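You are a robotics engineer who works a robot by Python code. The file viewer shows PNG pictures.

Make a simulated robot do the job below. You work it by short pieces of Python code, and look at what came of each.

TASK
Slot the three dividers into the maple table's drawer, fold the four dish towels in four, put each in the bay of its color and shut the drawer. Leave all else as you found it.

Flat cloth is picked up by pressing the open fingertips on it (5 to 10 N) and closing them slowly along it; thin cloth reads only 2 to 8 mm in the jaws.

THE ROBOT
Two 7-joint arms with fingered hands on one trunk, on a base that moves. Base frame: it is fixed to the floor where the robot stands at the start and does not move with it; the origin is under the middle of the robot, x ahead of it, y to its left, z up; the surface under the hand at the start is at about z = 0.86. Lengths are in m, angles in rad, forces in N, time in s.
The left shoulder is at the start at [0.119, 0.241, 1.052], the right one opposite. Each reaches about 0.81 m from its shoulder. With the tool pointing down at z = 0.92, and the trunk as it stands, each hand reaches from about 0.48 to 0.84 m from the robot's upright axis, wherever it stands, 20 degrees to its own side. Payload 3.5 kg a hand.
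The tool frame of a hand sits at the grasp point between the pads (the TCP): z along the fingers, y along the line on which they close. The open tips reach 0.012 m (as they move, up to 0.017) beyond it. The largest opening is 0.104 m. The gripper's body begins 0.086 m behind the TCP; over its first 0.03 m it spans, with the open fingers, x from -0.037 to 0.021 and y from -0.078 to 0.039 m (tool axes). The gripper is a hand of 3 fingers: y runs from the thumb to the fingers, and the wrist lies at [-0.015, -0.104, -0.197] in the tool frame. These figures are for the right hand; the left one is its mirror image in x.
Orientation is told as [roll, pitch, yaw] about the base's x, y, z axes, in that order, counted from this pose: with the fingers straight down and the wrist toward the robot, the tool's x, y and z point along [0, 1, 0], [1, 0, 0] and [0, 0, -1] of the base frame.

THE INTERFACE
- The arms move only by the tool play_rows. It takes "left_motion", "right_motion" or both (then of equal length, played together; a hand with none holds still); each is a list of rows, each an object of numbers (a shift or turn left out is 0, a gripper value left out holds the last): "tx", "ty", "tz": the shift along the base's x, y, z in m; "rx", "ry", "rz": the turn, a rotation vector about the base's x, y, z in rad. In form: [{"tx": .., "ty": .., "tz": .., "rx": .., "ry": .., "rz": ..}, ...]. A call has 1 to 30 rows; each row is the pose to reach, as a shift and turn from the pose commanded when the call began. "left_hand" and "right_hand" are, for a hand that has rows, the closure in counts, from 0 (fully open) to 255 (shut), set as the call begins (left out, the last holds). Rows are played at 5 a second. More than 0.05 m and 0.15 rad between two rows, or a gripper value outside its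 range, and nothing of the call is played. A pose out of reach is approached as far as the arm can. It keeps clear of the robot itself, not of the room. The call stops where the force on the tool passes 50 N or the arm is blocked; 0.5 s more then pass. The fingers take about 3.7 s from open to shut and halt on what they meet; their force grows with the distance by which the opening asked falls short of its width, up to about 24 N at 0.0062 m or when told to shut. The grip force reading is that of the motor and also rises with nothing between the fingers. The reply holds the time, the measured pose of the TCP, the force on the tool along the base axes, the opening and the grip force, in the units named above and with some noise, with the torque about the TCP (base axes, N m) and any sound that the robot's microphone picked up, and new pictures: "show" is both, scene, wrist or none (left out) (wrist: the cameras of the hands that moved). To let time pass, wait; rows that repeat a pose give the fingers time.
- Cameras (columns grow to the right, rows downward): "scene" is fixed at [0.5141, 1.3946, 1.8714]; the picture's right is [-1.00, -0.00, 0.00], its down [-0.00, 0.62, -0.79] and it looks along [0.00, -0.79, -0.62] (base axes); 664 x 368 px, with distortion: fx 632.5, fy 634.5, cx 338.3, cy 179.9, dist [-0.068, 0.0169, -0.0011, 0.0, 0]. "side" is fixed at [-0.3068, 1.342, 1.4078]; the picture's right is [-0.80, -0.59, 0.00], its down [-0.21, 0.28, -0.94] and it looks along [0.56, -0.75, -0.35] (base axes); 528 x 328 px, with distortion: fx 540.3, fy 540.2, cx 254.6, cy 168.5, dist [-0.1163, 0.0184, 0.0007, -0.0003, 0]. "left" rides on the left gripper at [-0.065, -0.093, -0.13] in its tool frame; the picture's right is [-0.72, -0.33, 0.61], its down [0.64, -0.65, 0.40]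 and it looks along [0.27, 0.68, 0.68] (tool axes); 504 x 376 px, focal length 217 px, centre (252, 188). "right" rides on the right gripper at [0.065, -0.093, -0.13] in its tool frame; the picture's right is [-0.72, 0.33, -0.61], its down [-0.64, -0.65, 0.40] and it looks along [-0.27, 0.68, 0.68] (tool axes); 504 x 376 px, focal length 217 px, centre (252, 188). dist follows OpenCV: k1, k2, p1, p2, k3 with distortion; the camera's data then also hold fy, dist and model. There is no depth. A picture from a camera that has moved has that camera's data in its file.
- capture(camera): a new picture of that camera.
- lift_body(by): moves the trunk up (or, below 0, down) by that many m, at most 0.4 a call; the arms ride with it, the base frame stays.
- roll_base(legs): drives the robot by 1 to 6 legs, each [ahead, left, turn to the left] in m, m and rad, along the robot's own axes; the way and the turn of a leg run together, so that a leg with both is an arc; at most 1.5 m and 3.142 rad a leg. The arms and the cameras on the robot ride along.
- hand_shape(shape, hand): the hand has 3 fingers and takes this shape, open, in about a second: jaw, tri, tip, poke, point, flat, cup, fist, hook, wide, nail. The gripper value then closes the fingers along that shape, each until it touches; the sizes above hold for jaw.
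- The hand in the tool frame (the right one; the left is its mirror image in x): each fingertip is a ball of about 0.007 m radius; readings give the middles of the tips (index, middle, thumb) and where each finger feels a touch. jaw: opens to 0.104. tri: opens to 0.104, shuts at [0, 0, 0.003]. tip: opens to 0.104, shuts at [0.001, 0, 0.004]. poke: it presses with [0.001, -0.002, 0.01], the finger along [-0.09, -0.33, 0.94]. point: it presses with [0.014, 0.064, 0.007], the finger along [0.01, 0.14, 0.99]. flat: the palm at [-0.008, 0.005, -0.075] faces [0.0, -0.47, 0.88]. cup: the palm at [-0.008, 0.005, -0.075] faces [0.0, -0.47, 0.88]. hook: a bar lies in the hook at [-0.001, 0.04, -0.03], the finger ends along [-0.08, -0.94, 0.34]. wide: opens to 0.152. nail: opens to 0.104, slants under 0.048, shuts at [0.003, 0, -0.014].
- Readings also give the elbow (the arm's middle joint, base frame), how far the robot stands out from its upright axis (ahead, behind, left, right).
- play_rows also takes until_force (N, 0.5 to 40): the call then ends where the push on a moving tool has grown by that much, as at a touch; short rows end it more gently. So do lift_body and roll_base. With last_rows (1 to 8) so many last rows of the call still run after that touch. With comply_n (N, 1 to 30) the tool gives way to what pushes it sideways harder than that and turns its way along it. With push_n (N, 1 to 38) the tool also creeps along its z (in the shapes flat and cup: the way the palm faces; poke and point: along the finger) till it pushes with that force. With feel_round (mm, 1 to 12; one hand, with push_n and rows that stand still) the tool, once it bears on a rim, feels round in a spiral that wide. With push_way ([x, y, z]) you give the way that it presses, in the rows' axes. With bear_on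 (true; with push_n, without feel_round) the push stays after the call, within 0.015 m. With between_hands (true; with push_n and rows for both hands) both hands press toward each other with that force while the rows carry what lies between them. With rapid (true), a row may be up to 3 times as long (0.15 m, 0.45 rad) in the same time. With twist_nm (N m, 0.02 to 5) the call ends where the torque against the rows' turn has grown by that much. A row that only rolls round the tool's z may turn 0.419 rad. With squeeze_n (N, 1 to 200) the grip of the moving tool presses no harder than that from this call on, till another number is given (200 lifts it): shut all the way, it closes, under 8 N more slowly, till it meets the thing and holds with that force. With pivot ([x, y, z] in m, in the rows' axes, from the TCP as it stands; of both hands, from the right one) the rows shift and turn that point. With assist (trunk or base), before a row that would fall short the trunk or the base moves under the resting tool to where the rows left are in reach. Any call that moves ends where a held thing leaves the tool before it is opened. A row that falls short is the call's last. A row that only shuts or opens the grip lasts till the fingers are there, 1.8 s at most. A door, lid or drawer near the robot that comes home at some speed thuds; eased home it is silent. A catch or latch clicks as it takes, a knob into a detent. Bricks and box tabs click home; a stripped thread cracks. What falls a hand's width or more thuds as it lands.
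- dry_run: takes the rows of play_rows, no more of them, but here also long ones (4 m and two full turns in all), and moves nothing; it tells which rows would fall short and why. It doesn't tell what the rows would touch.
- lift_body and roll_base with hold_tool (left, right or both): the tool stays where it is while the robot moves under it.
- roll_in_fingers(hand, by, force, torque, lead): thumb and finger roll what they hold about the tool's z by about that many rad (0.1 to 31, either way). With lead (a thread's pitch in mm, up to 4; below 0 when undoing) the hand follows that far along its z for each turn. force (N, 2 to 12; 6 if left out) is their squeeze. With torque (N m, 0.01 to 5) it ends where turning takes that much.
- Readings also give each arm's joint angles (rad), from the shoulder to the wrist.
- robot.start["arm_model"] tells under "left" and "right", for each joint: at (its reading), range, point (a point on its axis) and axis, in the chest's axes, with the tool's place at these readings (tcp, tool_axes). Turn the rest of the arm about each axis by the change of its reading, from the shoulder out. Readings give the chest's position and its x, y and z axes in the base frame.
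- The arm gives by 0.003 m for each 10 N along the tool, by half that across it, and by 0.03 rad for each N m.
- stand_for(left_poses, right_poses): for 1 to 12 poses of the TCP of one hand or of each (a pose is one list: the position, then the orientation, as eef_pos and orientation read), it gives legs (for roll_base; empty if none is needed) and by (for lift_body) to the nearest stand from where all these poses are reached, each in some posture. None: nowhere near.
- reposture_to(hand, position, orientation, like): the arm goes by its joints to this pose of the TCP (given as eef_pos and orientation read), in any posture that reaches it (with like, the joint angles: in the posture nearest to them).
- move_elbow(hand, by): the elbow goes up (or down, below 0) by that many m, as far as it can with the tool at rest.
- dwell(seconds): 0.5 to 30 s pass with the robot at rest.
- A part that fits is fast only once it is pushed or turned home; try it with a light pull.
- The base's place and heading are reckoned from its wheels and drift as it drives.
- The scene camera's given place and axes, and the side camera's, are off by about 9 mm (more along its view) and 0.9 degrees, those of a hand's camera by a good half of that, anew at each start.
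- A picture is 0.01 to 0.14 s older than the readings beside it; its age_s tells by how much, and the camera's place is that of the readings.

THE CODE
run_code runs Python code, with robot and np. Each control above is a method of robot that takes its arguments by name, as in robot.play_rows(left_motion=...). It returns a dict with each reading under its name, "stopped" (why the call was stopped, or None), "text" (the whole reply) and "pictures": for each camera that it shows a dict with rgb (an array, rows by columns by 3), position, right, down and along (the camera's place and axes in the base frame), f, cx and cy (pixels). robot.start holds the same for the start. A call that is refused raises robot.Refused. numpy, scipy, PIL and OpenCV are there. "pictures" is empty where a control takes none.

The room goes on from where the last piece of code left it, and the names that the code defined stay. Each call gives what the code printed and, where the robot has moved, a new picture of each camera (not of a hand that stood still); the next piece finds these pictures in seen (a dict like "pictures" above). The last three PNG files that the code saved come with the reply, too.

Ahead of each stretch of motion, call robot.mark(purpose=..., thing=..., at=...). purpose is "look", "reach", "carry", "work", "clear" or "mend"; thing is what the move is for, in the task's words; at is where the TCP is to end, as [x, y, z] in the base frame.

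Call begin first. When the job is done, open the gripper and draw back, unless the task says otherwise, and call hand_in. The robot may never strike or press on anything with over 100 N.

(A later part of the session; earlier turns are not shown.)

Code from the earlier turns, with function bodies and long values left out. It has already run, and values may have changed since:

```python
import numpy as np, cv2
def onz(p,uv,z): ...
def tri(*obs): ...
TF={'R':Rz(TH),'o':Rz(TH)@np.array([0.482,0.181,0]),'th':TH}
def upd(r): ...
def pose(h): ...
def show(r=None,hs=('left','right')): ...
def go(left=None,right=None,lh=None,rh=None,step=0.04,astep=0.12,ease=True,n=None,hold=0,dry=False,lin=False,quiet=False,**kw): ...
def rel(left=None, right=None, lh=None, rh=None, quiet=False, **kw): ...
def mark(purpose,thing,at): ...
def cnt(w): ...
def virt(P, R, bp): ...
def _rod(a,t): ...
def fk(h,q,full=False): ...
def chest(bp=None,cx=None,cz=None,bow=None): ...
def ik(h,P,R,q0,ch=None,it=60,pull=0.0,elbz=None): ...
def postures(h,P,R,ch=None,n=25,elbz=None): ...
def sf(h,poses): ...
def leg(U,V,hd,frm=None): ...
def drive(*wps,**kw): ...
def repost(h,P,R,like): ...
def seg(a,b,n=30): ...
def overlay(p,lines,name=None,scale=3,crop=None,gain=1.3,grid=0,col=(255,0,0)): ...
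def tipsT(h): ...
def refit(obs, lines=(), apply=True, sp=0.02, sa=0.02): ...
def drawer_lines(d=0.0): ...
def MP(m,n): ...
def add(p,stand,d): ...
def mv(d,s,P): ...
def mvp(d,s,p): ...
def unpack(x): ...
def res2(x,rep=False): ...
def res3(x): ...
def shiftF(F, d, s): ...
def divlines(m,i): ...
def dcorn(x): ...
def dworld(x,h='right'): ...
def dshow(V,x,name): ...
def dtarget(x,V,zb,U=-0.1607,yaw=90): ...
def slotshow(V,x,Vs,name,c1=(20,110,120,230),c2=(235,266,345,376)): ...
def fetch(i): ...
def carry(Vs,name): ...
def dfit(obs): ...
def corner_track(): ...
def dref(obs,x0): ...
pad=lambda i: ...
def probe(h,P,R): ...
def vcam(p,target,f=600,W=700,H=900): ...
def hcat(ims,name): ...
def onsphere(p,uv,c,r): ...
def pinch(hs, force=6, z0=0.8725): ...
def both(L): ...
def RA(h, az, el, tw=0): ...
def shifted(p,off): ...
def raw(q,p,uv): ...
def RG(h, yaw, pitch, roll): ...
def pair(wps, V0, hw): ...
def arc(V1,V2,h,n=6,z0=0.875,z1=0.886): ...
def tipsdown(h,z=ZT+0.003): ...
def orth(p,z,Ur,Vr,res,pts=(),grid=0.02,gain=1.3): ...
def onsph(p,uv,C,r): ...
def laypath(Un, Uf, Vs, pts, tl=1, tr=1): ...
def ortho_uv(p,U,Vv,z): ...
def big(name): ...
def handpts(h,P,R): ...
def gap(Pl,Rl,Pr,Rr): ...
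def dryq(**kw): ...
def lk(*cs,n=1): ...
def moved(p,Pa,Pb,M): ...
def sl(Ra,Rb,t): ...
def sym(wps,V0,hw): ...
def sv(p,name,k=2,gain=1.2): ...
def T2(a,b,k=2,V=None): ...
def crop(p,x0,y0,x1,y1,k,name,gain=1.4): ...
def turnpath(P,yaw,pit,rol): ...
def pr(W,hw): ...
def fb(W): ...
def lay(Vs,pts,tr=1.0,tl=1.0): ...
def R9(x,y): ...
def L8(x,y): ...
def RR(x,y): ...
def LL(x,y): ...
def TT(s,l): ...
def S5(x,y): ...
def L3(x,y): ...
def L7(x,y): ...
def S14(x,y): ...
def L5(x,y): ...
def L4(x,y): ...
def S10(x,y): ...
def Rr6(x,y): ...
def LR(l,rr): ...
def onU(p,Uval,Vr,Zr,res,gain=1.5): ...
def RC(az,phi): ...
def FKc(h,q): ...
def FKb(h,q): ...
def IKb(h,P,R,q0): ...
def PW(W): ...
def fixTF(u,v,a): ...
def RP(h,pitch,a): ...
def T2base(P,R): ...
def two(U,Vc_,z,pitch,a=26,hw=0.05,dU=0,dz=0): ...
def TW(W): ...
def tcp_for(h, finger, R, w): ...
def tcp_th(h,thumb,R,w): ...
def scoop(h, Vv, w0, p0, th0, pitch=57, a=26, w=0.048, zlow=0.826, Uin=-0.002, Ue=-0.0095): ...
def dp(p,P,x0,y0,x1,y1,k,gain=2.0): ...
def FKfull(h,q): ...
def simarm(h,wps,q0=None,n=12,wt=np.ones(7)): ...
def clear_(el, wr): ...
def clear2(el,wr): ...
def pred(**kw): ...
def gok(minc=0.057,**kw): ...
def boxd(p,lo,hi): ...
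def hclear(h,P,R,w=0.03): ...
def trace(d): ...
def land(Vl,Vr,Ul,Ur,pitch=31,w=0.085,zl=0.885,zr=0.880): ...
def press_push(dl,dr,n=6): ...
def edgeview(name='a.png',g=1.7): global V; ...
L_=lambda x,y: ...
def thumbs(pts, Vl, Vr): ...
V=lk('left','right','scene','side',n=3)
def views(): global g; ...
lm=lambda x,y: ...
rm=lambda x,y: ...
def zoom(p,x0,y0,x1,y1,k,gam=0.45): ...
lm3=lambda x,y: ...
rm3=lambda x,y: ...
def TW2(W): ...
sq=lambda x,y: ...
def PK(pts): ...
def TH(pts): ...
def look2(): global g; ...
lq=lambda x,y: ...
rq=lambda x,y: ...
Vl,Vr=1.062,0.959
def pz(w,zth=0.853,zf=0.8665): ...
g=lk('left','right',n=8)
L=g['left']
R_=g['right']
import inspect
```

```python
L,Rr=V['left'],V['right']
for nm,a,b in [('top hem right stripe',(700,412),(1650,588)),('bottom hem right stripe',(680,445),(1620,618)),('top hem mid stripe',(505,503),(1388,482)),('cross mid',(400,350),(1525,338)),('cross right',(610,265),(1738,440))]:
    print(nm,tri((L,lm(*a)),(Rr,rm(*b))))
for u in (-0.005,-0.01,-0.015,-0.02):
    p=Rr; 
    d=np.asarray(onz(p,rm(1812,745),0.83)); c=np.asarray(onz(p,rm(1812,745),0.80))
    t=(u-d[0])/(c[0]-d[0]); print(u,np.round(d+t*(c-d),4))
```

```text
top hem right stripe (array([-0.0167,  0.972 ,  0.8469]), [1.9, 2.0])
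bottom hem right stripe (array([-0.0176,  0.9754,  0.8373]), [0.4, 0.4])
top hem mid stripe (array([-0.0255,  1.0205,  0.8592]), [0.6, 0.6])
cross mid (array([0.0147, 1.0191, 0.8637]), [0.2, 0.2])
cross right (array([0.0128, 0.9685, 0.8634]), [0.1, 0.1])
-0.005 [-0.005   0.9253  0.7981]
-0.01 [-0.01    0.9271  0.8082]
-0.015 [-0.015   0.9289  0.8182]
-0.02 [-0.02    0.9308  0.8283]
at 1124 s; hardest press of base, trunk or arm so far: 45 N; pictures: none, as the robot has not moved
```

```python
mark('mend','red dish towel',(0.025,0.959,0.8675))
r=rel(left=[(0,0,0.0005),(0,0,0.001),(0,0,0.001),(0,0,0.001)],right=[(0.003,0,0),(0.006,0,0),(0.009,0,0),(0.012,0,0)],lh=cnt(0.055),push_n=3,push_way=[0,0,-1])
print(np.round(tipsT('left'),4),np.round(tipsT('right'),4))
edgeview('a.png',1.9)
```

```text
t=1125.5 stopped=None base [-0.737  0.995 -1.289] chest z 1.0539
  left [0.0147 1.064  0.8719] [  0.1  10.8 -25.9] F [-1.7  1.7  5.5] w 0.0477 gf 2.5 elb [-0.33  1.32  1.12] q [2.18, 0.36, -2.28, 1.29, 1.27, -0.31, 1.5]
  right [0.0257 0.9582 0.8691] [-0.  11.2 25.7] F [-1.9  1.   5.1] w 0.0664 gf 0.2 elb [-0.33  0.69  0.99] q [1.61, 0.27, -1.22, 1.1, 0.9, -0.82, 0.96]
  | left joints allow a turn about the tool's z of: [0.175, -1.396]
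  | right joints allow a turn about the tool's z of: [1.047, -0.349]
  | hardest press of base, trunk or arm so far: 45 N
  | stops so far: 1
[[ 0.0397  1.0578  0.8766]
 [ 0.0534  1.0714  0.8711]
 [-0.013   1.061   0.8641]] [[ 0.0647  0.9648  0.8763]
 [ 0.0685  0.9501  0.87  ]
 [-0.0144  0.9602  0.8585]]
at 1126 s; hardest press of base, trunk or arm so far: 45 N; pictures: scene, right, left, side, a.png
```

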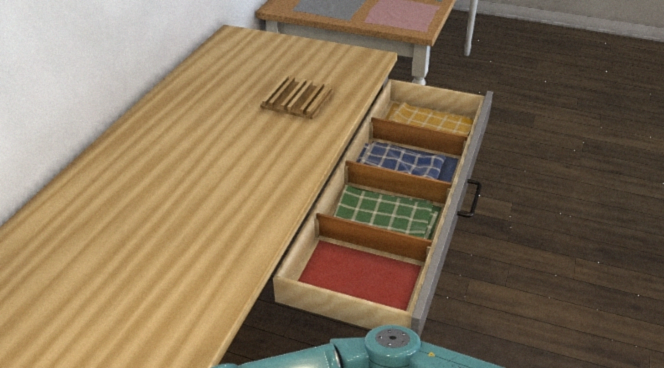

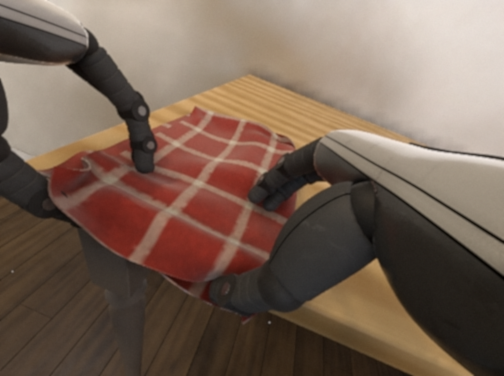

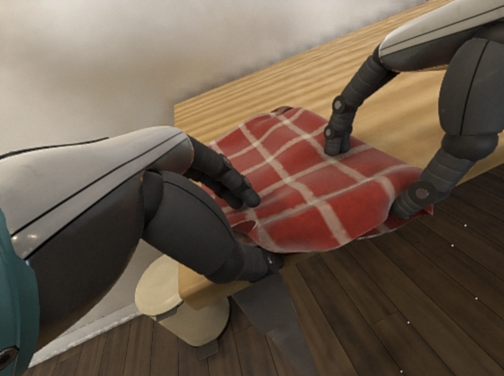

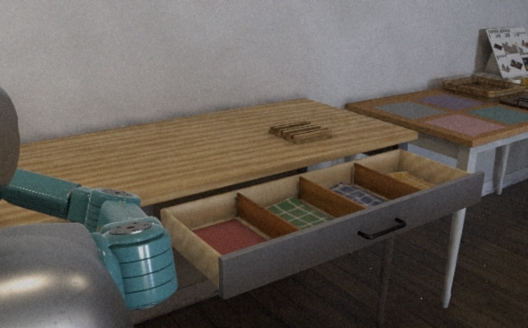

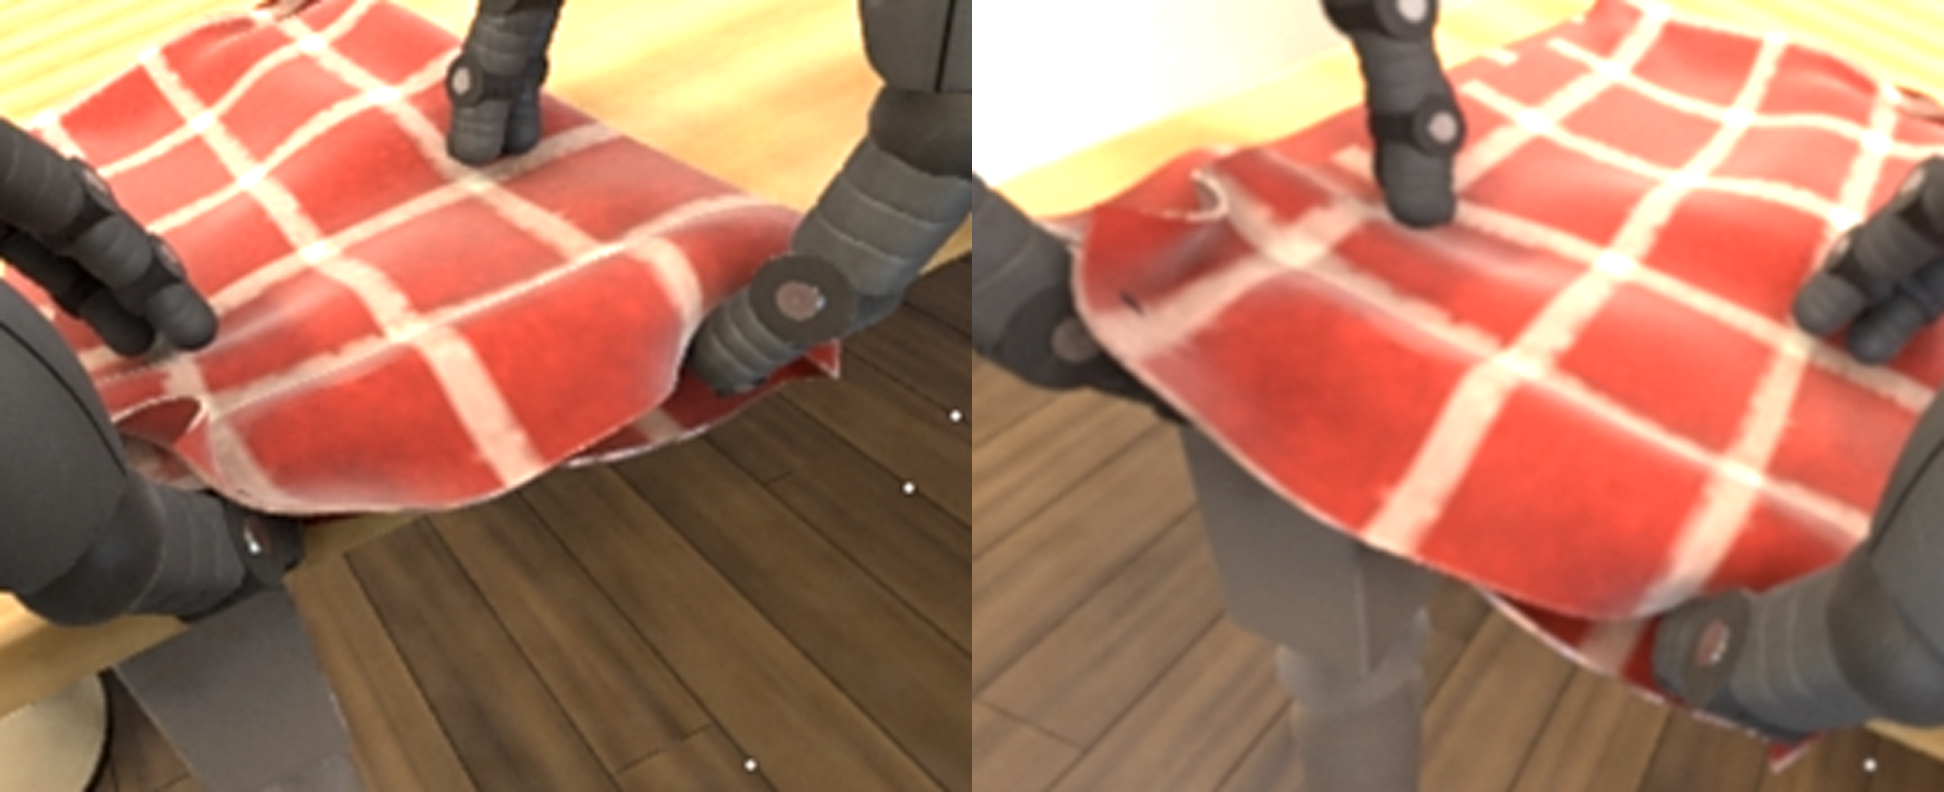

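```python
L,Rr=V['left'],V['right']
for nm,a,b in [('top hem right stripe',(680,375),(1660,605)),('bottom hem right stripe',(665,438),(1600,672)),('top hem mid stripe',(520,482),(1392,548)),('cross mid',(410,328),(1510,362)),('cross right',(622,245),(1738,478)),('corner',(836,376),(1778,768)),('cross2 right',(478,175),(1800,345))]:
    print(nm,tri((L,lm(*a)),(Rr,rm(*b))))
print(cnt(0.055),cnt(0.082),cnt(0.066),cnt(0.0477))
print(r['text'][:1800])
```

```text
top hem right stripe (array([-0.0101,  0.9681,  0.8519]), [2.4, 2.8])
bottom hem right stripe (array([-0.0161,  0.9738,  0.8379]), [1.1, 1.3])
top hem mid stripe (array([-0.0221,  1.0129,  0.8573]), [0.1, 0.1])
cross mid (array([0.0133, 1.0146, 0.8711]), [0.2, 0.2])
cross right (array([0.0105, 0.9645, 0.8708]), [0.1, 0.1])
corner (array([-0.0202,  0.9371,  0.8405]), [0.1, 0.2])
cross2 right (array([0.0651, 0.9653, 0.8617]), [0.7, 0.7])
120 54 93 138
time: 1125.5
left_eef_pos: [0.8464, 1.065, 0.8719]
left_orientation: [-0.452, -0.189, -0.264]
left_force: [-1.2, 2.1, 5.5]
left_torque: [-0.03, -0.02, -0.1]
left_grip_width: 0.0477
left_grasp_force: 2.5
left_shape: jaw
left_fingertips: [[-0.0055, 0.0254, 0.0028], [0.0101, 0.0378, 0.004], [-0.0015, -0.0287, 0.0034]]
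left_joint angles: [2.183, 0.361, -2.278, 1.286, 1.274, -0.311, 1.504]
left_elbow: [0.58, 1.398, 1.124]
right_eef_pos: [0.8291, 0.9601, 0.8691]
right_orientation: [0.449, -0.196, -0.267]
right_force: [-1.6, 1.5, 5.1]
right_torque: [-0.08, -0.41, -0.1]
right_grip_width: 0.0664
right_grasp_force: 0.2
right_shape: jaw
right_fingertips: [[0.0057, 0.0397, 0.0034], [-0.0105, 0.0422, 0.0032], [0.0007, -0.0414, 0.0032]]
right_joint angles: [1.614, 0.272, -1.222, 1.1, 0.902, -0.819, 0.965]
right_elbow: [0.414, 0.797, 0.987]
left joints allow a turn about the tool's z of: [0.175, -1.396]
right joints allow a turn about the tool's z of: [1.047, -0.349]
trunk travel left (down, up): [-0.148, 0.607]
robot x, y, heading: [0.1033, 1.1961, -0.289]
stands out: [0.83, 0.24, 0.4, 0.37]
chest position: [0.1991, 1.1695, 1.0539]
chest axes: [[0.9208, -0.2725, -0.2792], [0.2837, 0.9589, 0.0], [0.2677, -0.0792, 0.9602]]
hardest press of base, trunk or arm so far: 45 N
stops so far: 1
at 1126 s; hardest press of base, trunk or arm so far: 45 N; pictures: none, as the robot has not moved
```

```python
r=rel(right=[(0,0,0),(0,0,0),(0,0,0),(0,0,0)],rh=cnt(0.082),push_n=3,push_way=[0,0,-1])
print(np.round(tipsT('left'),4),np.round(tipsT('right'),4))
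edgeview('a.png',1.9)
```

```text
t=1127.0 stopped=None base [-0.737  0.995 -1.289] chest z 1.0539
  right [0.0266 0.958  0.8699] [-0.  11.  25.7] F [-2.   0.4  3.7] w 0.0634 gf 0.7 elb [-0.33  0.69  0.99] q [1.62, 0.27, -1.22, 1.09, 0.91, -0.82, 0.96]
  | right joints allow a turn about the tool's z of: [1.047, -0.349]
  | hardest press of base, trunk or arm so far: 45 N
  | stops so far: 1
[[ 0.0433  1.0568  0.8768]
 [ 0.0545  1.0712  0.8707]
 [-0.0135  1.0621  0.8642]] [[ 0.0626  0.9654  0.8759]
 [ 0.0689  0.9507  0.8698]
 [-0.0131  0.9593  0.8594]]
at 1127 s; hardest press of base, trunk or arm so far: 45 N; pictures: scene, side, a.png
```

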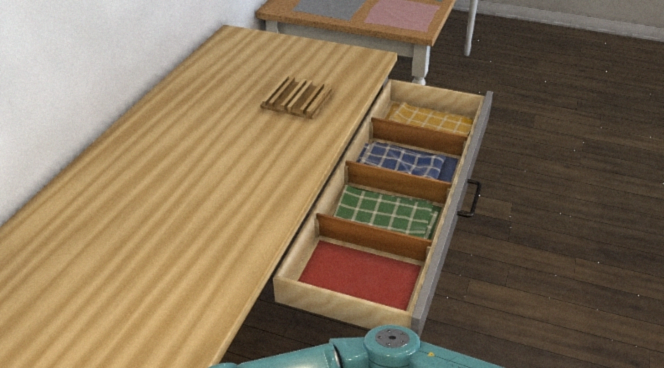

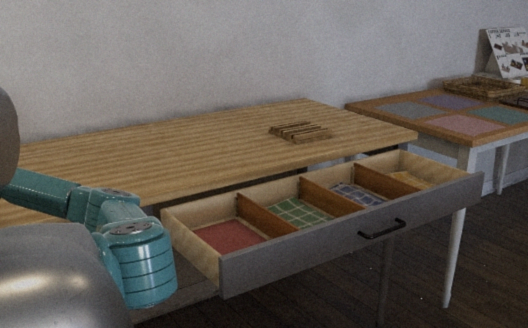

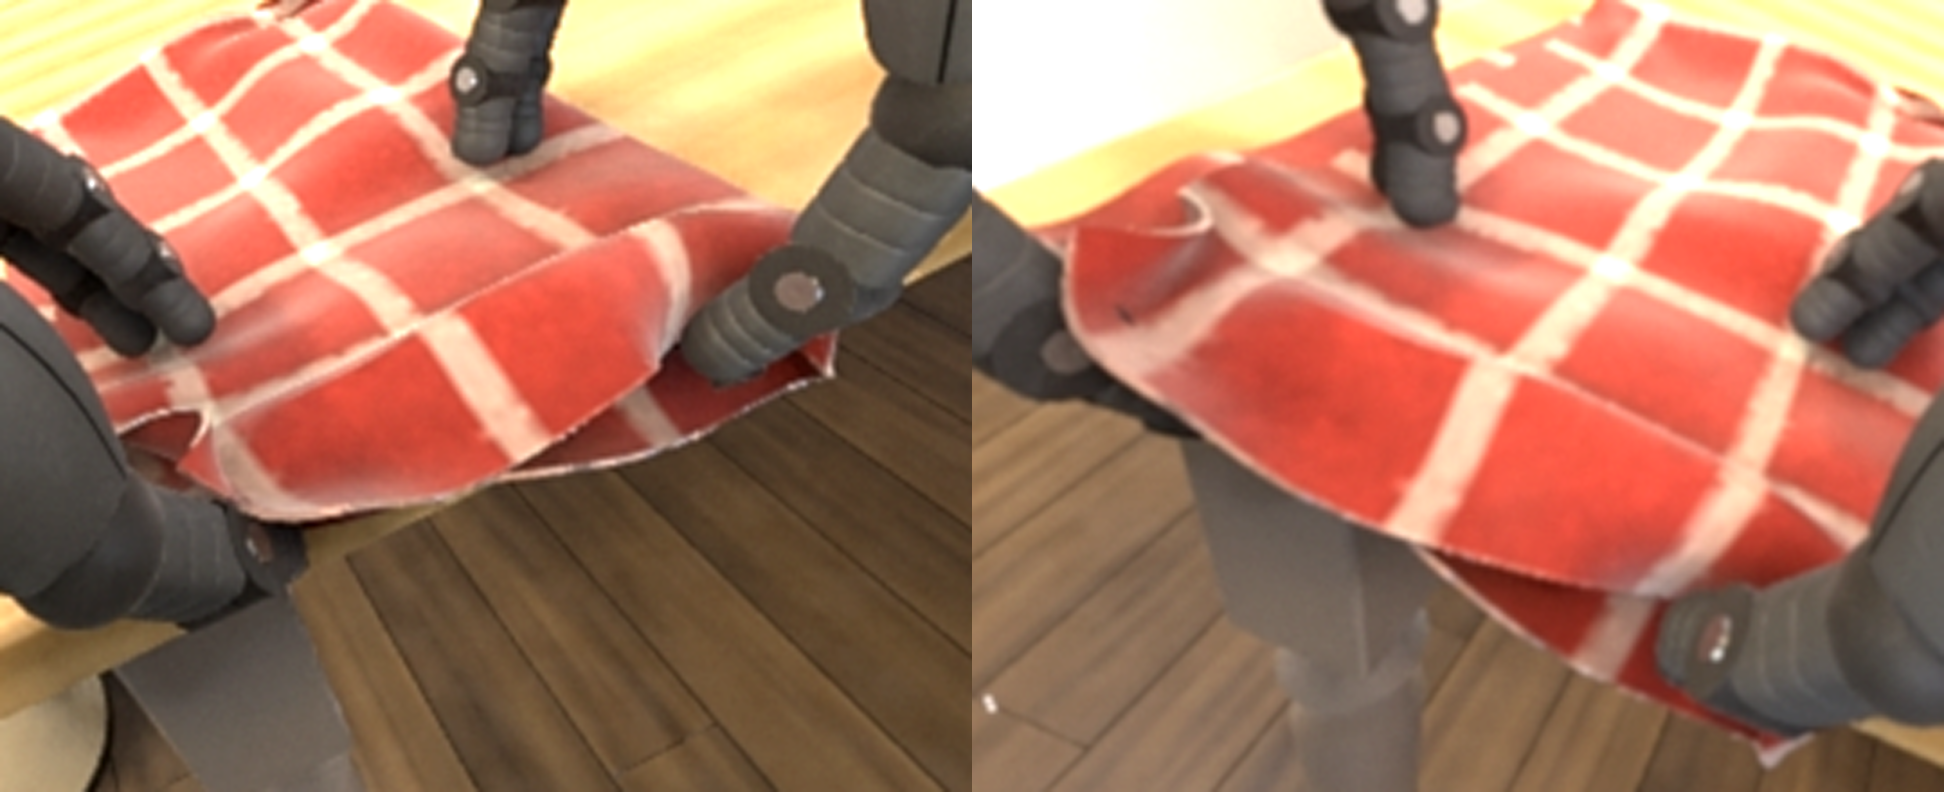

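```python
L,Rr=V['left'],V['right']
for nm,a,b in [('top hem right stripe',(655,360),(1640,590)),('bottom hem right stripe',(668,445),(1595,672)),('corner',(832,376),(1765,762))]:
    print(nm,tri((L,lm(*a)),(Rr,rm(*b))))
Vr=0.963
pts=[(-0.028,0.857,19,0.08),(-0.035,0.840,31,0.08),(-0.031,0.822,42,0.08),(-0.0155,0.820,47,0.08)]
W=thumbs(pts,Vl,Vr)['right']
for P,R in W:
    print(np.round(P,4),np.round(P+R@np.array([-0.011,0.047,0.004]),4))
mark('reach','red dish towel',W[-1][0])
r=gok(right=W,rh=cnt(0.08),step=0.012)
print(np.round(tipsT('left'),4),np.round(tipsT('right'),4))
edgeview('a.png',1.9)
```

```text
top hem right stripe (array([-0.0085,  0.9724,  0.8561]), [0.1, 0.1])
bottom hem right stripe (array([-0.0162,  0.9745,  0.8375]), [0.0, 0.0])
corner (array([-0.0203,  0.9397,  0.8426]), [0.3, 0.3])
[0.0165 0.9617 0.8752] [0.0637 0.9536 0.8825]
[0.0048 0.9617 0.867 ] [0.0494 0.9536 0.884 ]
[0.0029 0.9617 0.8561] [0.0434 0.9536 0.8813]
[0.0153 0.9617 0.8569] [0.0535 0.9536 0.8856]
pred {'right': (np.float64(0.185), [-0.39, 0.67, 0.88], [1.18, 0.33, -1.02, 1.41, -0.31, -0.5, 1.49])}
t=1129.7 stopped=None base [-0.737  0.995 -1.289] chest z 1.0532
  right [0.0158 0.9624 0.8527] [ 0.1 46.3 26. ] F [-1.9  0.4 -3.5] w 0.0783 gf 0.1 elb [-0.38  0.67  0.88] q [1.19, 0.34, -1.03, 1.4, -0.3, -0.5, 1.49]
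  | right joints allow a turn about the tool's z of: [2.793, -2.094]
  | hardest press of base, trunk or arm so far: 45 N
  | stops so far: 1
[[ 0.0437  1.0569  0.8767]
 [ 0.0545  1.0719  0.8705]
 [-0.0137  1.0625  0.8625]] [[ 0.0489  0.9694  0.8861]
 [ 0.0541  0.955   0.8805]
 [-0.0153  0.9634  0.8166]]
at 1130 s; hardest press of base, trunk or arm so far: 45 N; pictures: scene, right, side, a.png
```

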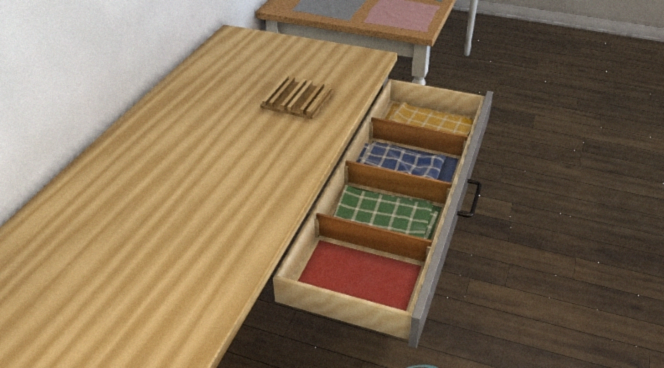

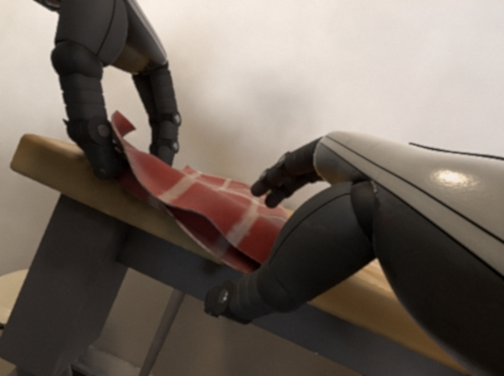

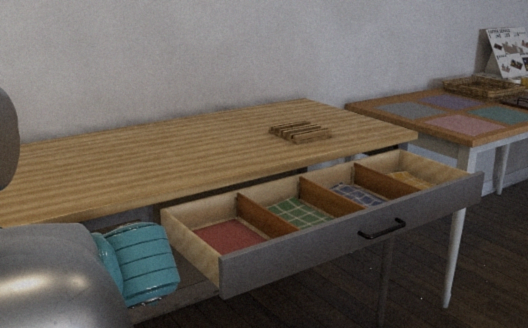

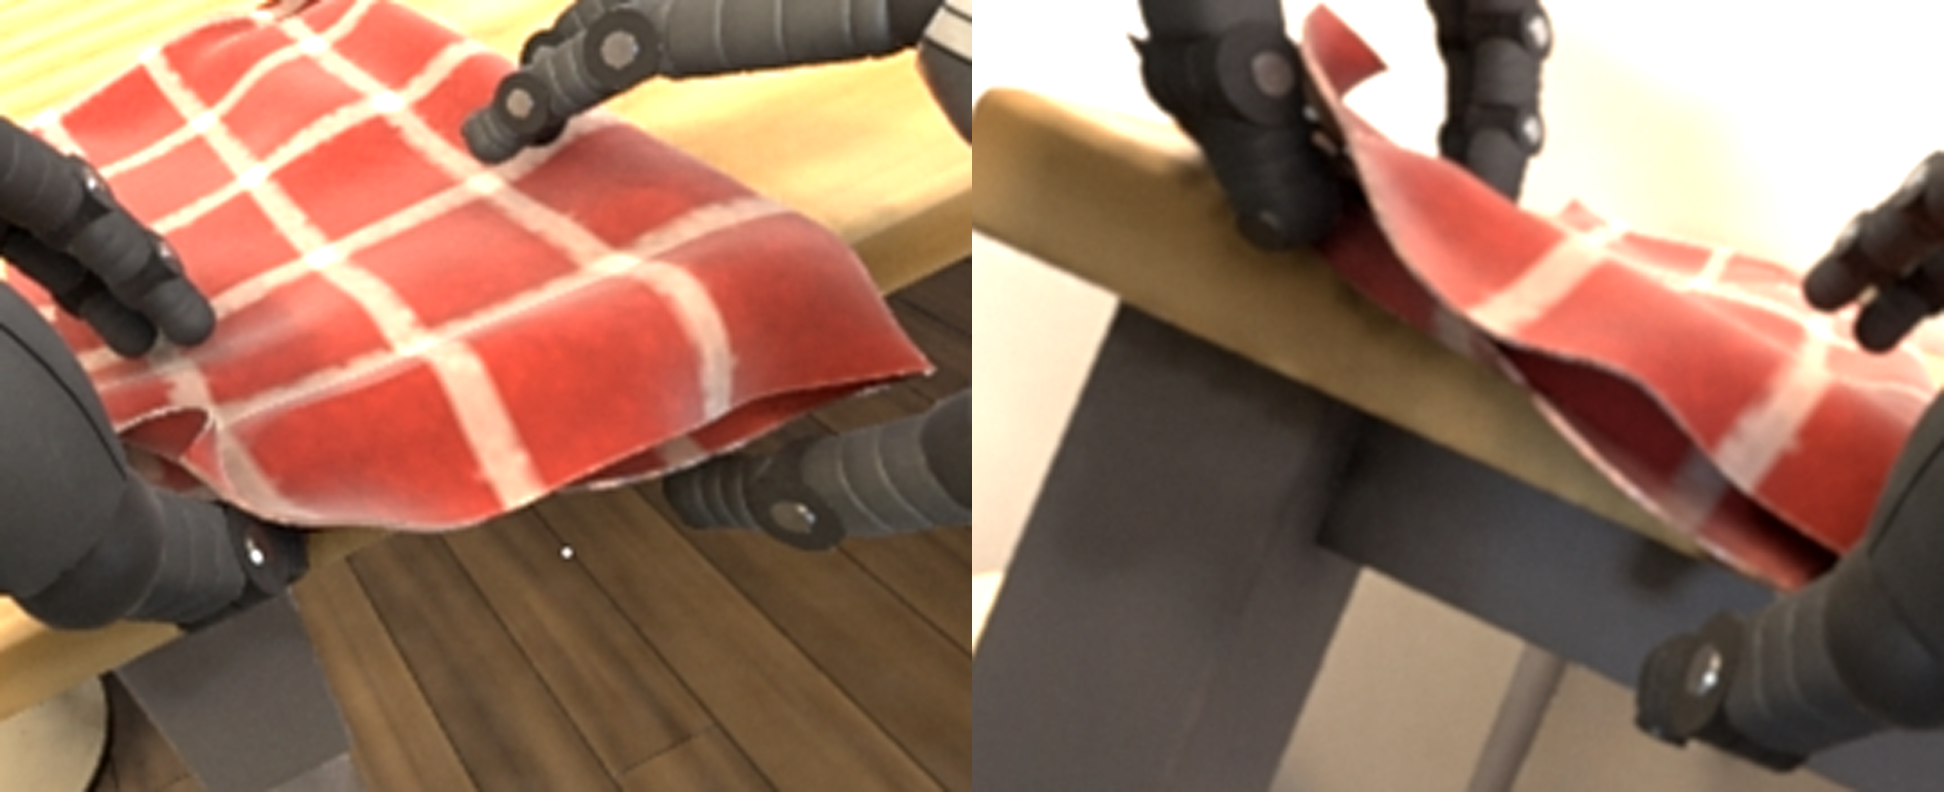

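```python
pts=[(-0.012,0.825,47,0.0783),(-0.0125,0.834,47,0.0783),(-0.0155,0.842,46,0.0783),(-0.016,0.850,45,0.0783),(-0.015,0.855,44,0.0783)]
W=thumbs(pts,Vl,Vr)['right']
r=gok(right=W,step=0.005)
print(np.round(tipsT('left'),4),np.round(tipsT('right'),4))
edgeview('a.png',1.9)
```

```text
pred {'right': (np.float64(0.183), [-0.37, 0.66, 0.91], [1.31, 0.37, -1.09, 1.46, -0.1, -0.6, 1.43])}
t=1132.0 stopped=None base [-0.737  0.995 -1.289] chest z 1.0532
  right [0.0172 0.9612 0.8906] [-0.4 44.3 26.4] F [-1.   0.1 -3.9] w 0.0783 gf 0.0 elb [-0.37  0.66  0.9 ] q [1.29, 0.37, -1.07, 1.46, -0.11, -0.59, 1.42]
  | right joints allow a turn about the tool's z of: [2.443, -1.92]
  | hardest press of base, trunk or arm so far: 45 N
  | stops so far: 1
[[ 0.0437  1.0569  0.8767]
 [ 0.0545  1.0719  0.8705]
 [-0.0137  1.0625  0.8625]] [[ 0.0514  0.9679  0.9229]
 [ 0.0564  0.9535  0.917 ]
 [-0.0151  0.9625  0.8556]]
at 1132 s; hardest press of base, trunk or arm so far: 45 N; pictures: scene, right, side, a.png
```

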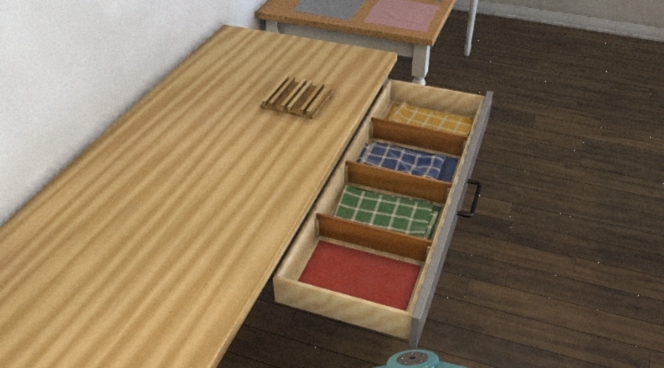

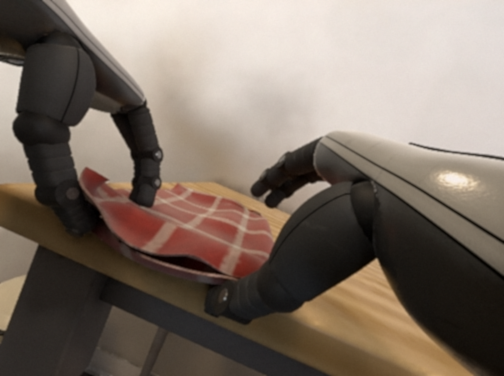

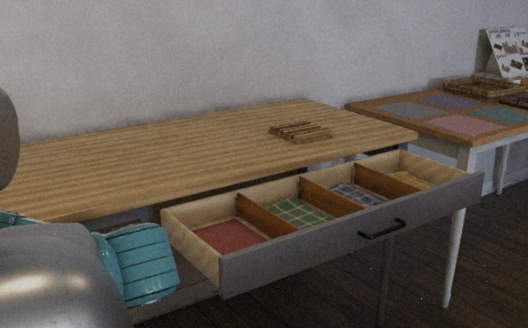

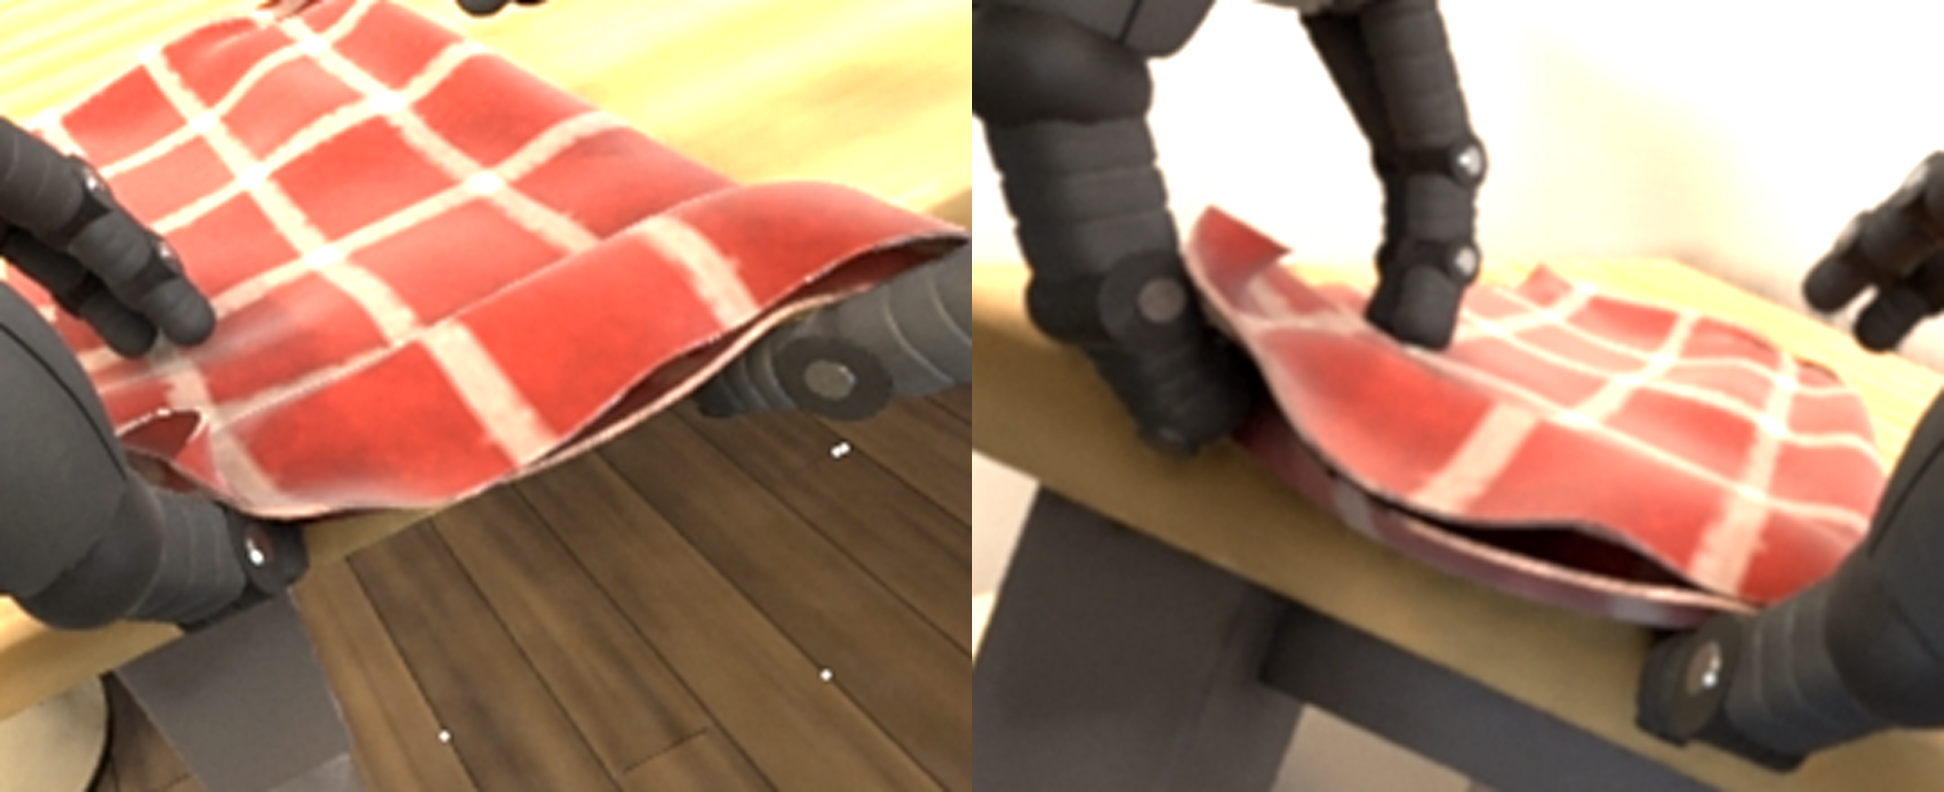

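```python
import types
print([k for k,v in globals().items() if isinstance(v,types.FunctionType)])
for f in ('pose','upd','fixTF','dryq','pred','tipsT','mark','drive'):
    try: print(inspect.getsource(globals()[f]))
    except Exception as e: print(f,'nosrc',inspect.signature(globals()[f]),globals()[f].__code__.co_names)
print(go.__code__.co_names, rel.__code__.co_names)
x=go(right=[(pose('right')[0]+np.array([0,0,0.004]),pose('right')[1]),(pose('right')[0]+np.array([0,0,0.02]),pose('right')[1])],n=2,ease=False,lin=True,dry=True) if False else None
```

```text
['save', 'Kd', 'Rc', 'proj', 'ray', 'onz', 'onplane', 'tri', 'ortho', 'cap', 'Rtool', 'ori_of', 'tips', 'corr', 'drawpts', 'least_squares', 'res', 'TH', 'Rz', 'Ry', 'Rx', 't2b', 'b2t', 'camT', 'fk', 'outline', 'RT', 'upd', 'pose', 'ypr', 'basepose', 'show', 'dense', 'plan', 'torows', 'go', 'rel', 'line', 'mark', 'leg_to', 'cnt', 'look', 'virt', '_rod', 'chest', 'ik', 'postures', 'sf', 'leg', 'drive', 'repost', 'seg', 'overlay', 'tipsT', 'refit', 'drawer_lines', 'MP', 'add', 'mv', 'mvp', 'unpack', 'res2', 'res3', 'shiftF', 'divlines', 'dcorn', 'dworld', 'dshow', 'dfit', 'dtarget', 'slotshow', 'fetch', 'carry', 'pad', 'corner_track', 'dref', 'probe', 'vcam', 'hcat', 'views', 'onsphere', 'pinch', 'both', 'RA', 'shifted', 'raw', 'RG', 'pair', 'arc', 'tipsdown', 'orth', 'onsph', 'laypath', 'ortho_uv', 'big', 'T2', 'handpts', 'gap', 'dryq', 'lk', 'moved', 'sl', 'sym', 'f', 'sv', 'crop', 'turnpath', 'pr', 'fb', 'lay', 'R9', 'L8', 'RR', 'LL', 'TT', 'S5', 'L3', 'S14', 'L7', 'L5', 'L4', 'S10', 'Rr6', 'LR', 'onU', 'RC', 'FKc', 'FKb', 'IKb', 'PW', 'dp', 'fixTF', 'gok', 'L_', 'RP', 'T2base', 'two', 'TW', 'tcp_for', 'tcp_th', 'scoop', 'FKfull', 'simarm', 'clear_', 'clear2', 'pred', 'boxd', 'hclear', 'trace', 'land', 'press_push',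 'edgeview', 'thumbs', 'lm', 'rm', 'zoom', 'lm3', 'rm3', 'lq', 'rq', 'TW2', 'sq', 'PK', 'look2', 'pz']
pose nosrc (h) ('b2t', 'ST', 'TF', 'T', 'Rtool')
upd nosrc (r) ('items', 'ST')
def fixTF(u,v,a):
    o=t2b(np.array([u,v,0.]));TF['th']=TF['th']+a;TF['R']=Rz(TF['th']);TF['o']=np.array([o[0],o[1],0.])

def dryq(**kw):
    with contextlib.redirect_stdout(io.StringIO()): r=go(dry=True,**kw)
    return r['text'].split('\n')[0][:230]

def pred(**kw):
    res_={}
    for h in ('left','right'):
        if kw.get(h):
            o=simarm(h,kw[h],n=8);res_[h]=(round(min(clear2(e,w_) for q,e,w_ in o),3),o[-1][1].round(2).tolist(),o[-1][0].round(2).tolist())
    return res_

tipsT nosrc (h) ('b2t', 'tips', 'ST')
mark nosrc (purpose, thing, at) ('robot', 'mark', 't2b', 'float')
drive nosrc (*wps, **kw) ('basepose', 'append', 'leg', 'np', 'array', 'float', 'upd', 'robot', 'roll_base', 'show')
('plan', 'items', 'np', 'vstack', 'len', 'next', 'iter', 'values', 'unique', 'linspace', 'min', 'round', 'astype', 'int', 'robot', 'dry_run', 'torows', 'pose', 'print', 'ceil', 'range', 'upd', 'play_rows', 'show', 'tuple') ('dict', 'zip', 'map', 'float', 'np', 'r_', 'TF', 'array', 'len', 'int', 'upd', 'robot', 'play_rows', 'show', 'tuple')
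at 1132 s; hardest press of base, trunk or arm so far: 45 N; pictures: none, as the robot has not moved
```

```python
from scipy.spatial.transform import Rotation as Rot
def exact(left=None,right=None,lh=None,rh=None,**kw):
    a={}
    for h,W,c in (('left',left,lh),('right',right,rh)):
        if W is None: continue
        P0,R0=pose(h);rows=[]
        for P,R in W:
            d=TF['R']@(np.array(P)-P0);rv=TF['R']@Rot.from_matrix(R@R0.T).as_rotvec()
            rows.append(dict(zip(('tx','ty','tz','rx','ry','rz'),map(float,np.r_[d,rv]))))
        a[h+'_motion']=rows
        if c is not None:a[h+'_hand']=int(c)
    t=robot.dry_run(**{k:v for k,v in a.items() if k.endswith('motion')})['text'].split('\n')[0]
    if not t.startswith('every'): print('NOT RUN',t);return None
    r=robot.play_rows(**a,**kw);upd(r);show();return r
def thp(h,u,v,z,p,w): R=RP(h,p,26);return (tcp_th(h,(u,v,z),R,w),R)
N=10
wl=[max(0.03,0.0477-0.028*(0.2*i+0.15)) for i in range(1,N+1)]
wr=[max(0.03,0.0783-0.028*(0.2*i+0.15)) for i in range(1,N+1)]
pl=[17,23,28,32,34,35,35,34,31,28.5]; zl=[0.8635,0.8625,0.861,0.859,0.8575,0.857,0.857,0.857,0.857,0.857]
pr_=[44,43.5,43,42,41,39.5,38,35,31.5,28.5]
Wl=[thp('left',-0.014,1.062,zl[i],pl[i],wl[i]) for i in range(N)]
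Wr=[thp('right',-0.015,0.9625,0.856,pr_[i],wr[i]) for i in range(N)]
print(pred(left=Wl,right=Wr))
mark('reach','red dish towel',Wr[-1][0])
r=exact(left=Wl,right=Wr,lh=cnt(0.03),rh=cnt(0.03))
print(np.round(tipsT('left'),4),np.round(tipsT('right'),4))
edgeview('a.png',1.9)
```

```text
{'left': (np.float64(0.2), [-0.34, 1.37, 1.05], [1.9, 0.57, -1.89, 1.55, 0.24, -0.57, 2.0]), 'right': (np.float64(0.195), [-0.36, 0.66, 0.94], [1.43, 0.4, -1.18, 1.45, 0.34, -0.73, 1.29])}
t=1134.4 stopped=None base [-0.737  0.995 -1.289] chest z 1.0542
  left [0.0026 1.0619 0.8681] [ -0.3  27.9 -25.8] F [-5.3 -0.2  4.6] w 0.0227 gf 0.2 elb [-0.34  1.37  1.05] q [1.9, 0.57, -1.89, 1.55, 0.25, -0.57, 1.99]
  right [0.0038 0.9614 0.8688] [ 0.1 28.4 25.7] F [-1.7  0.3 -2.3] w 0.0319 gf 0.0 elb [-0.36  0.66  0.94] q [1.44, 0.4, -1.2, 1.45, 0.34, -0.73, 1.3]
  | left joints allow a turn about the tool's z of: [1.745, -2.094]
  | right joints allow a turn about the tool's z of: [1.92, -1.571]
  | hardest press of base, trunk or arm so far: 45 N
  | stops so far: 1
[[ 0.0151  1.0551  0.8747]
 [ 0.0254  1.0701  0.8711]
 [-0.0133  1.0584  0.8581]] [[ 0.0233  0.9696  0.8785]
 [ 0.027   0.9532  0.8721]
 [-0.0152  0.9626  0.8553]]
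at 1135 s; hardest press of base, trunk or arm so far: 45 N; pictures: scene, right, left, side, a.png
```

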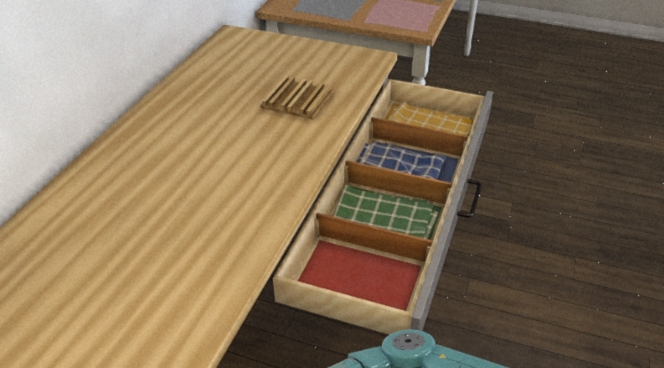

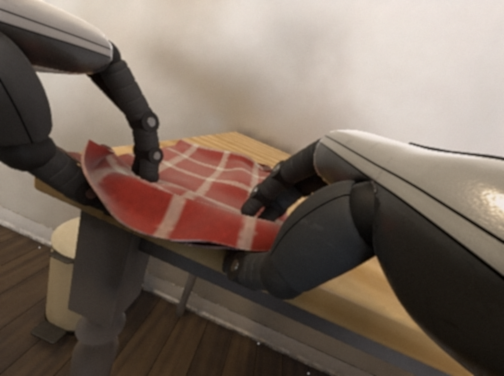

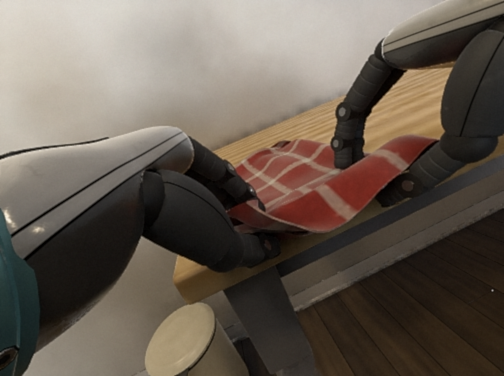

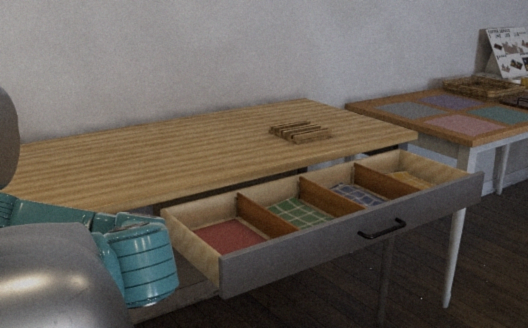

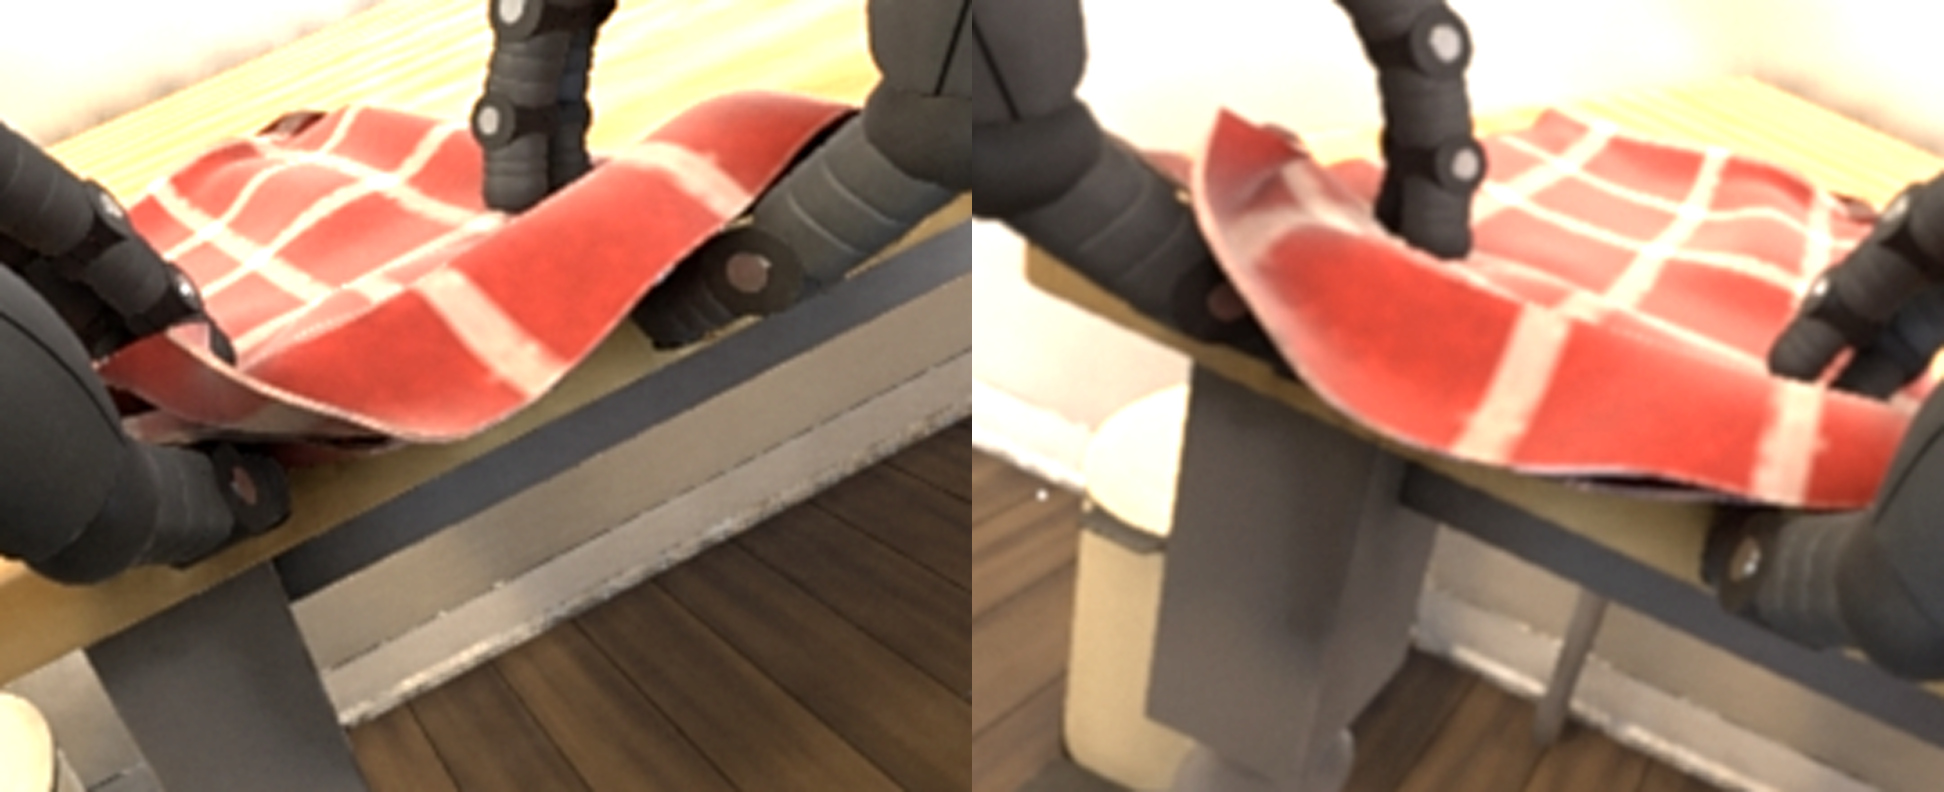

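```python
ws=[0.0222,0.0166,0.013,0.013,0.013]
Wl=[thp('left',-0.0145,1.062,0.856,p,w) for p,w in zip([32,38.5,45,45,45],ws)]
Wr=[thp('right',-0.015,0.9625,0.8545,p,w) for p,w in zip([33,40,46,46,46],ws)]
print(pred(left=Wl,right=Wr))
mark('work','red dish towel',Wr[-1][0])
r=exact(left=Wl,right=Wr,lh=cnt(0.013),rh=cnt(0.013))
print(np.round(tipsT('left'),4),np.round(tipsT('right'),4))
edgeview('a.png',1.9)
```

```text
{'left': (np.float64(0.202), [-0.36, 1.38, 0.99], [1.64, 0.63, -1.71, 1.64, -0.36, -0.71, 2.18]), 'right': (np.float64(0.194), [-0.39, 0.66, 0.88], [1.19, 0.39, -1.06, 1.55, -0.25, -0.6, 1.48])}
t=1136.2 stopped=None base [-0.737  0.995 -1.289] chest z 1.0536
  left [-0.0069  1.0636  0.8679] [ -0.   45.2 -26.1] F [-5.3  0.3  4.2] w 0.0126 gf 5.3 elb [-0.36  1.39  0.98] q [1.62, 0.64, -1.69, 1.64, -0.37, -0.71, 2.16]
  right [-0.0072  0.9611  0.8685] [ 0.3 46.2 25.8] F [-1.   0.9 -1.1] w 0.013 gf 11.3 elb [-0.39  0.65  0.88] q [1.2, 0.4, -1.08, 1.55, -0.26, -0.61, 1.5]
  | left joints allow a turn about the tool's z of: [0.524, -3.316]
  | right joints allow a turn about the tool's z of: [3.142, -5.585]
  | hardest press of base, trunk or arm so far: 45 N
  | stops so far: 1
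[[ 0.0002  1.0568  0.8754]
 [ 0.0088  1.0723  0.8733]
 [-0.0126  1.0599  0.862 ]] [[-0.0015  0.9669  0.8758]
 [ 0.0053  0.9518  0.8692]
 [-0.0115  0.9612  0.8649]]
at 1137 s; hardest press of base, trunk or arm so far: 45 N; pictures: scene, right, left, side, a.png
```

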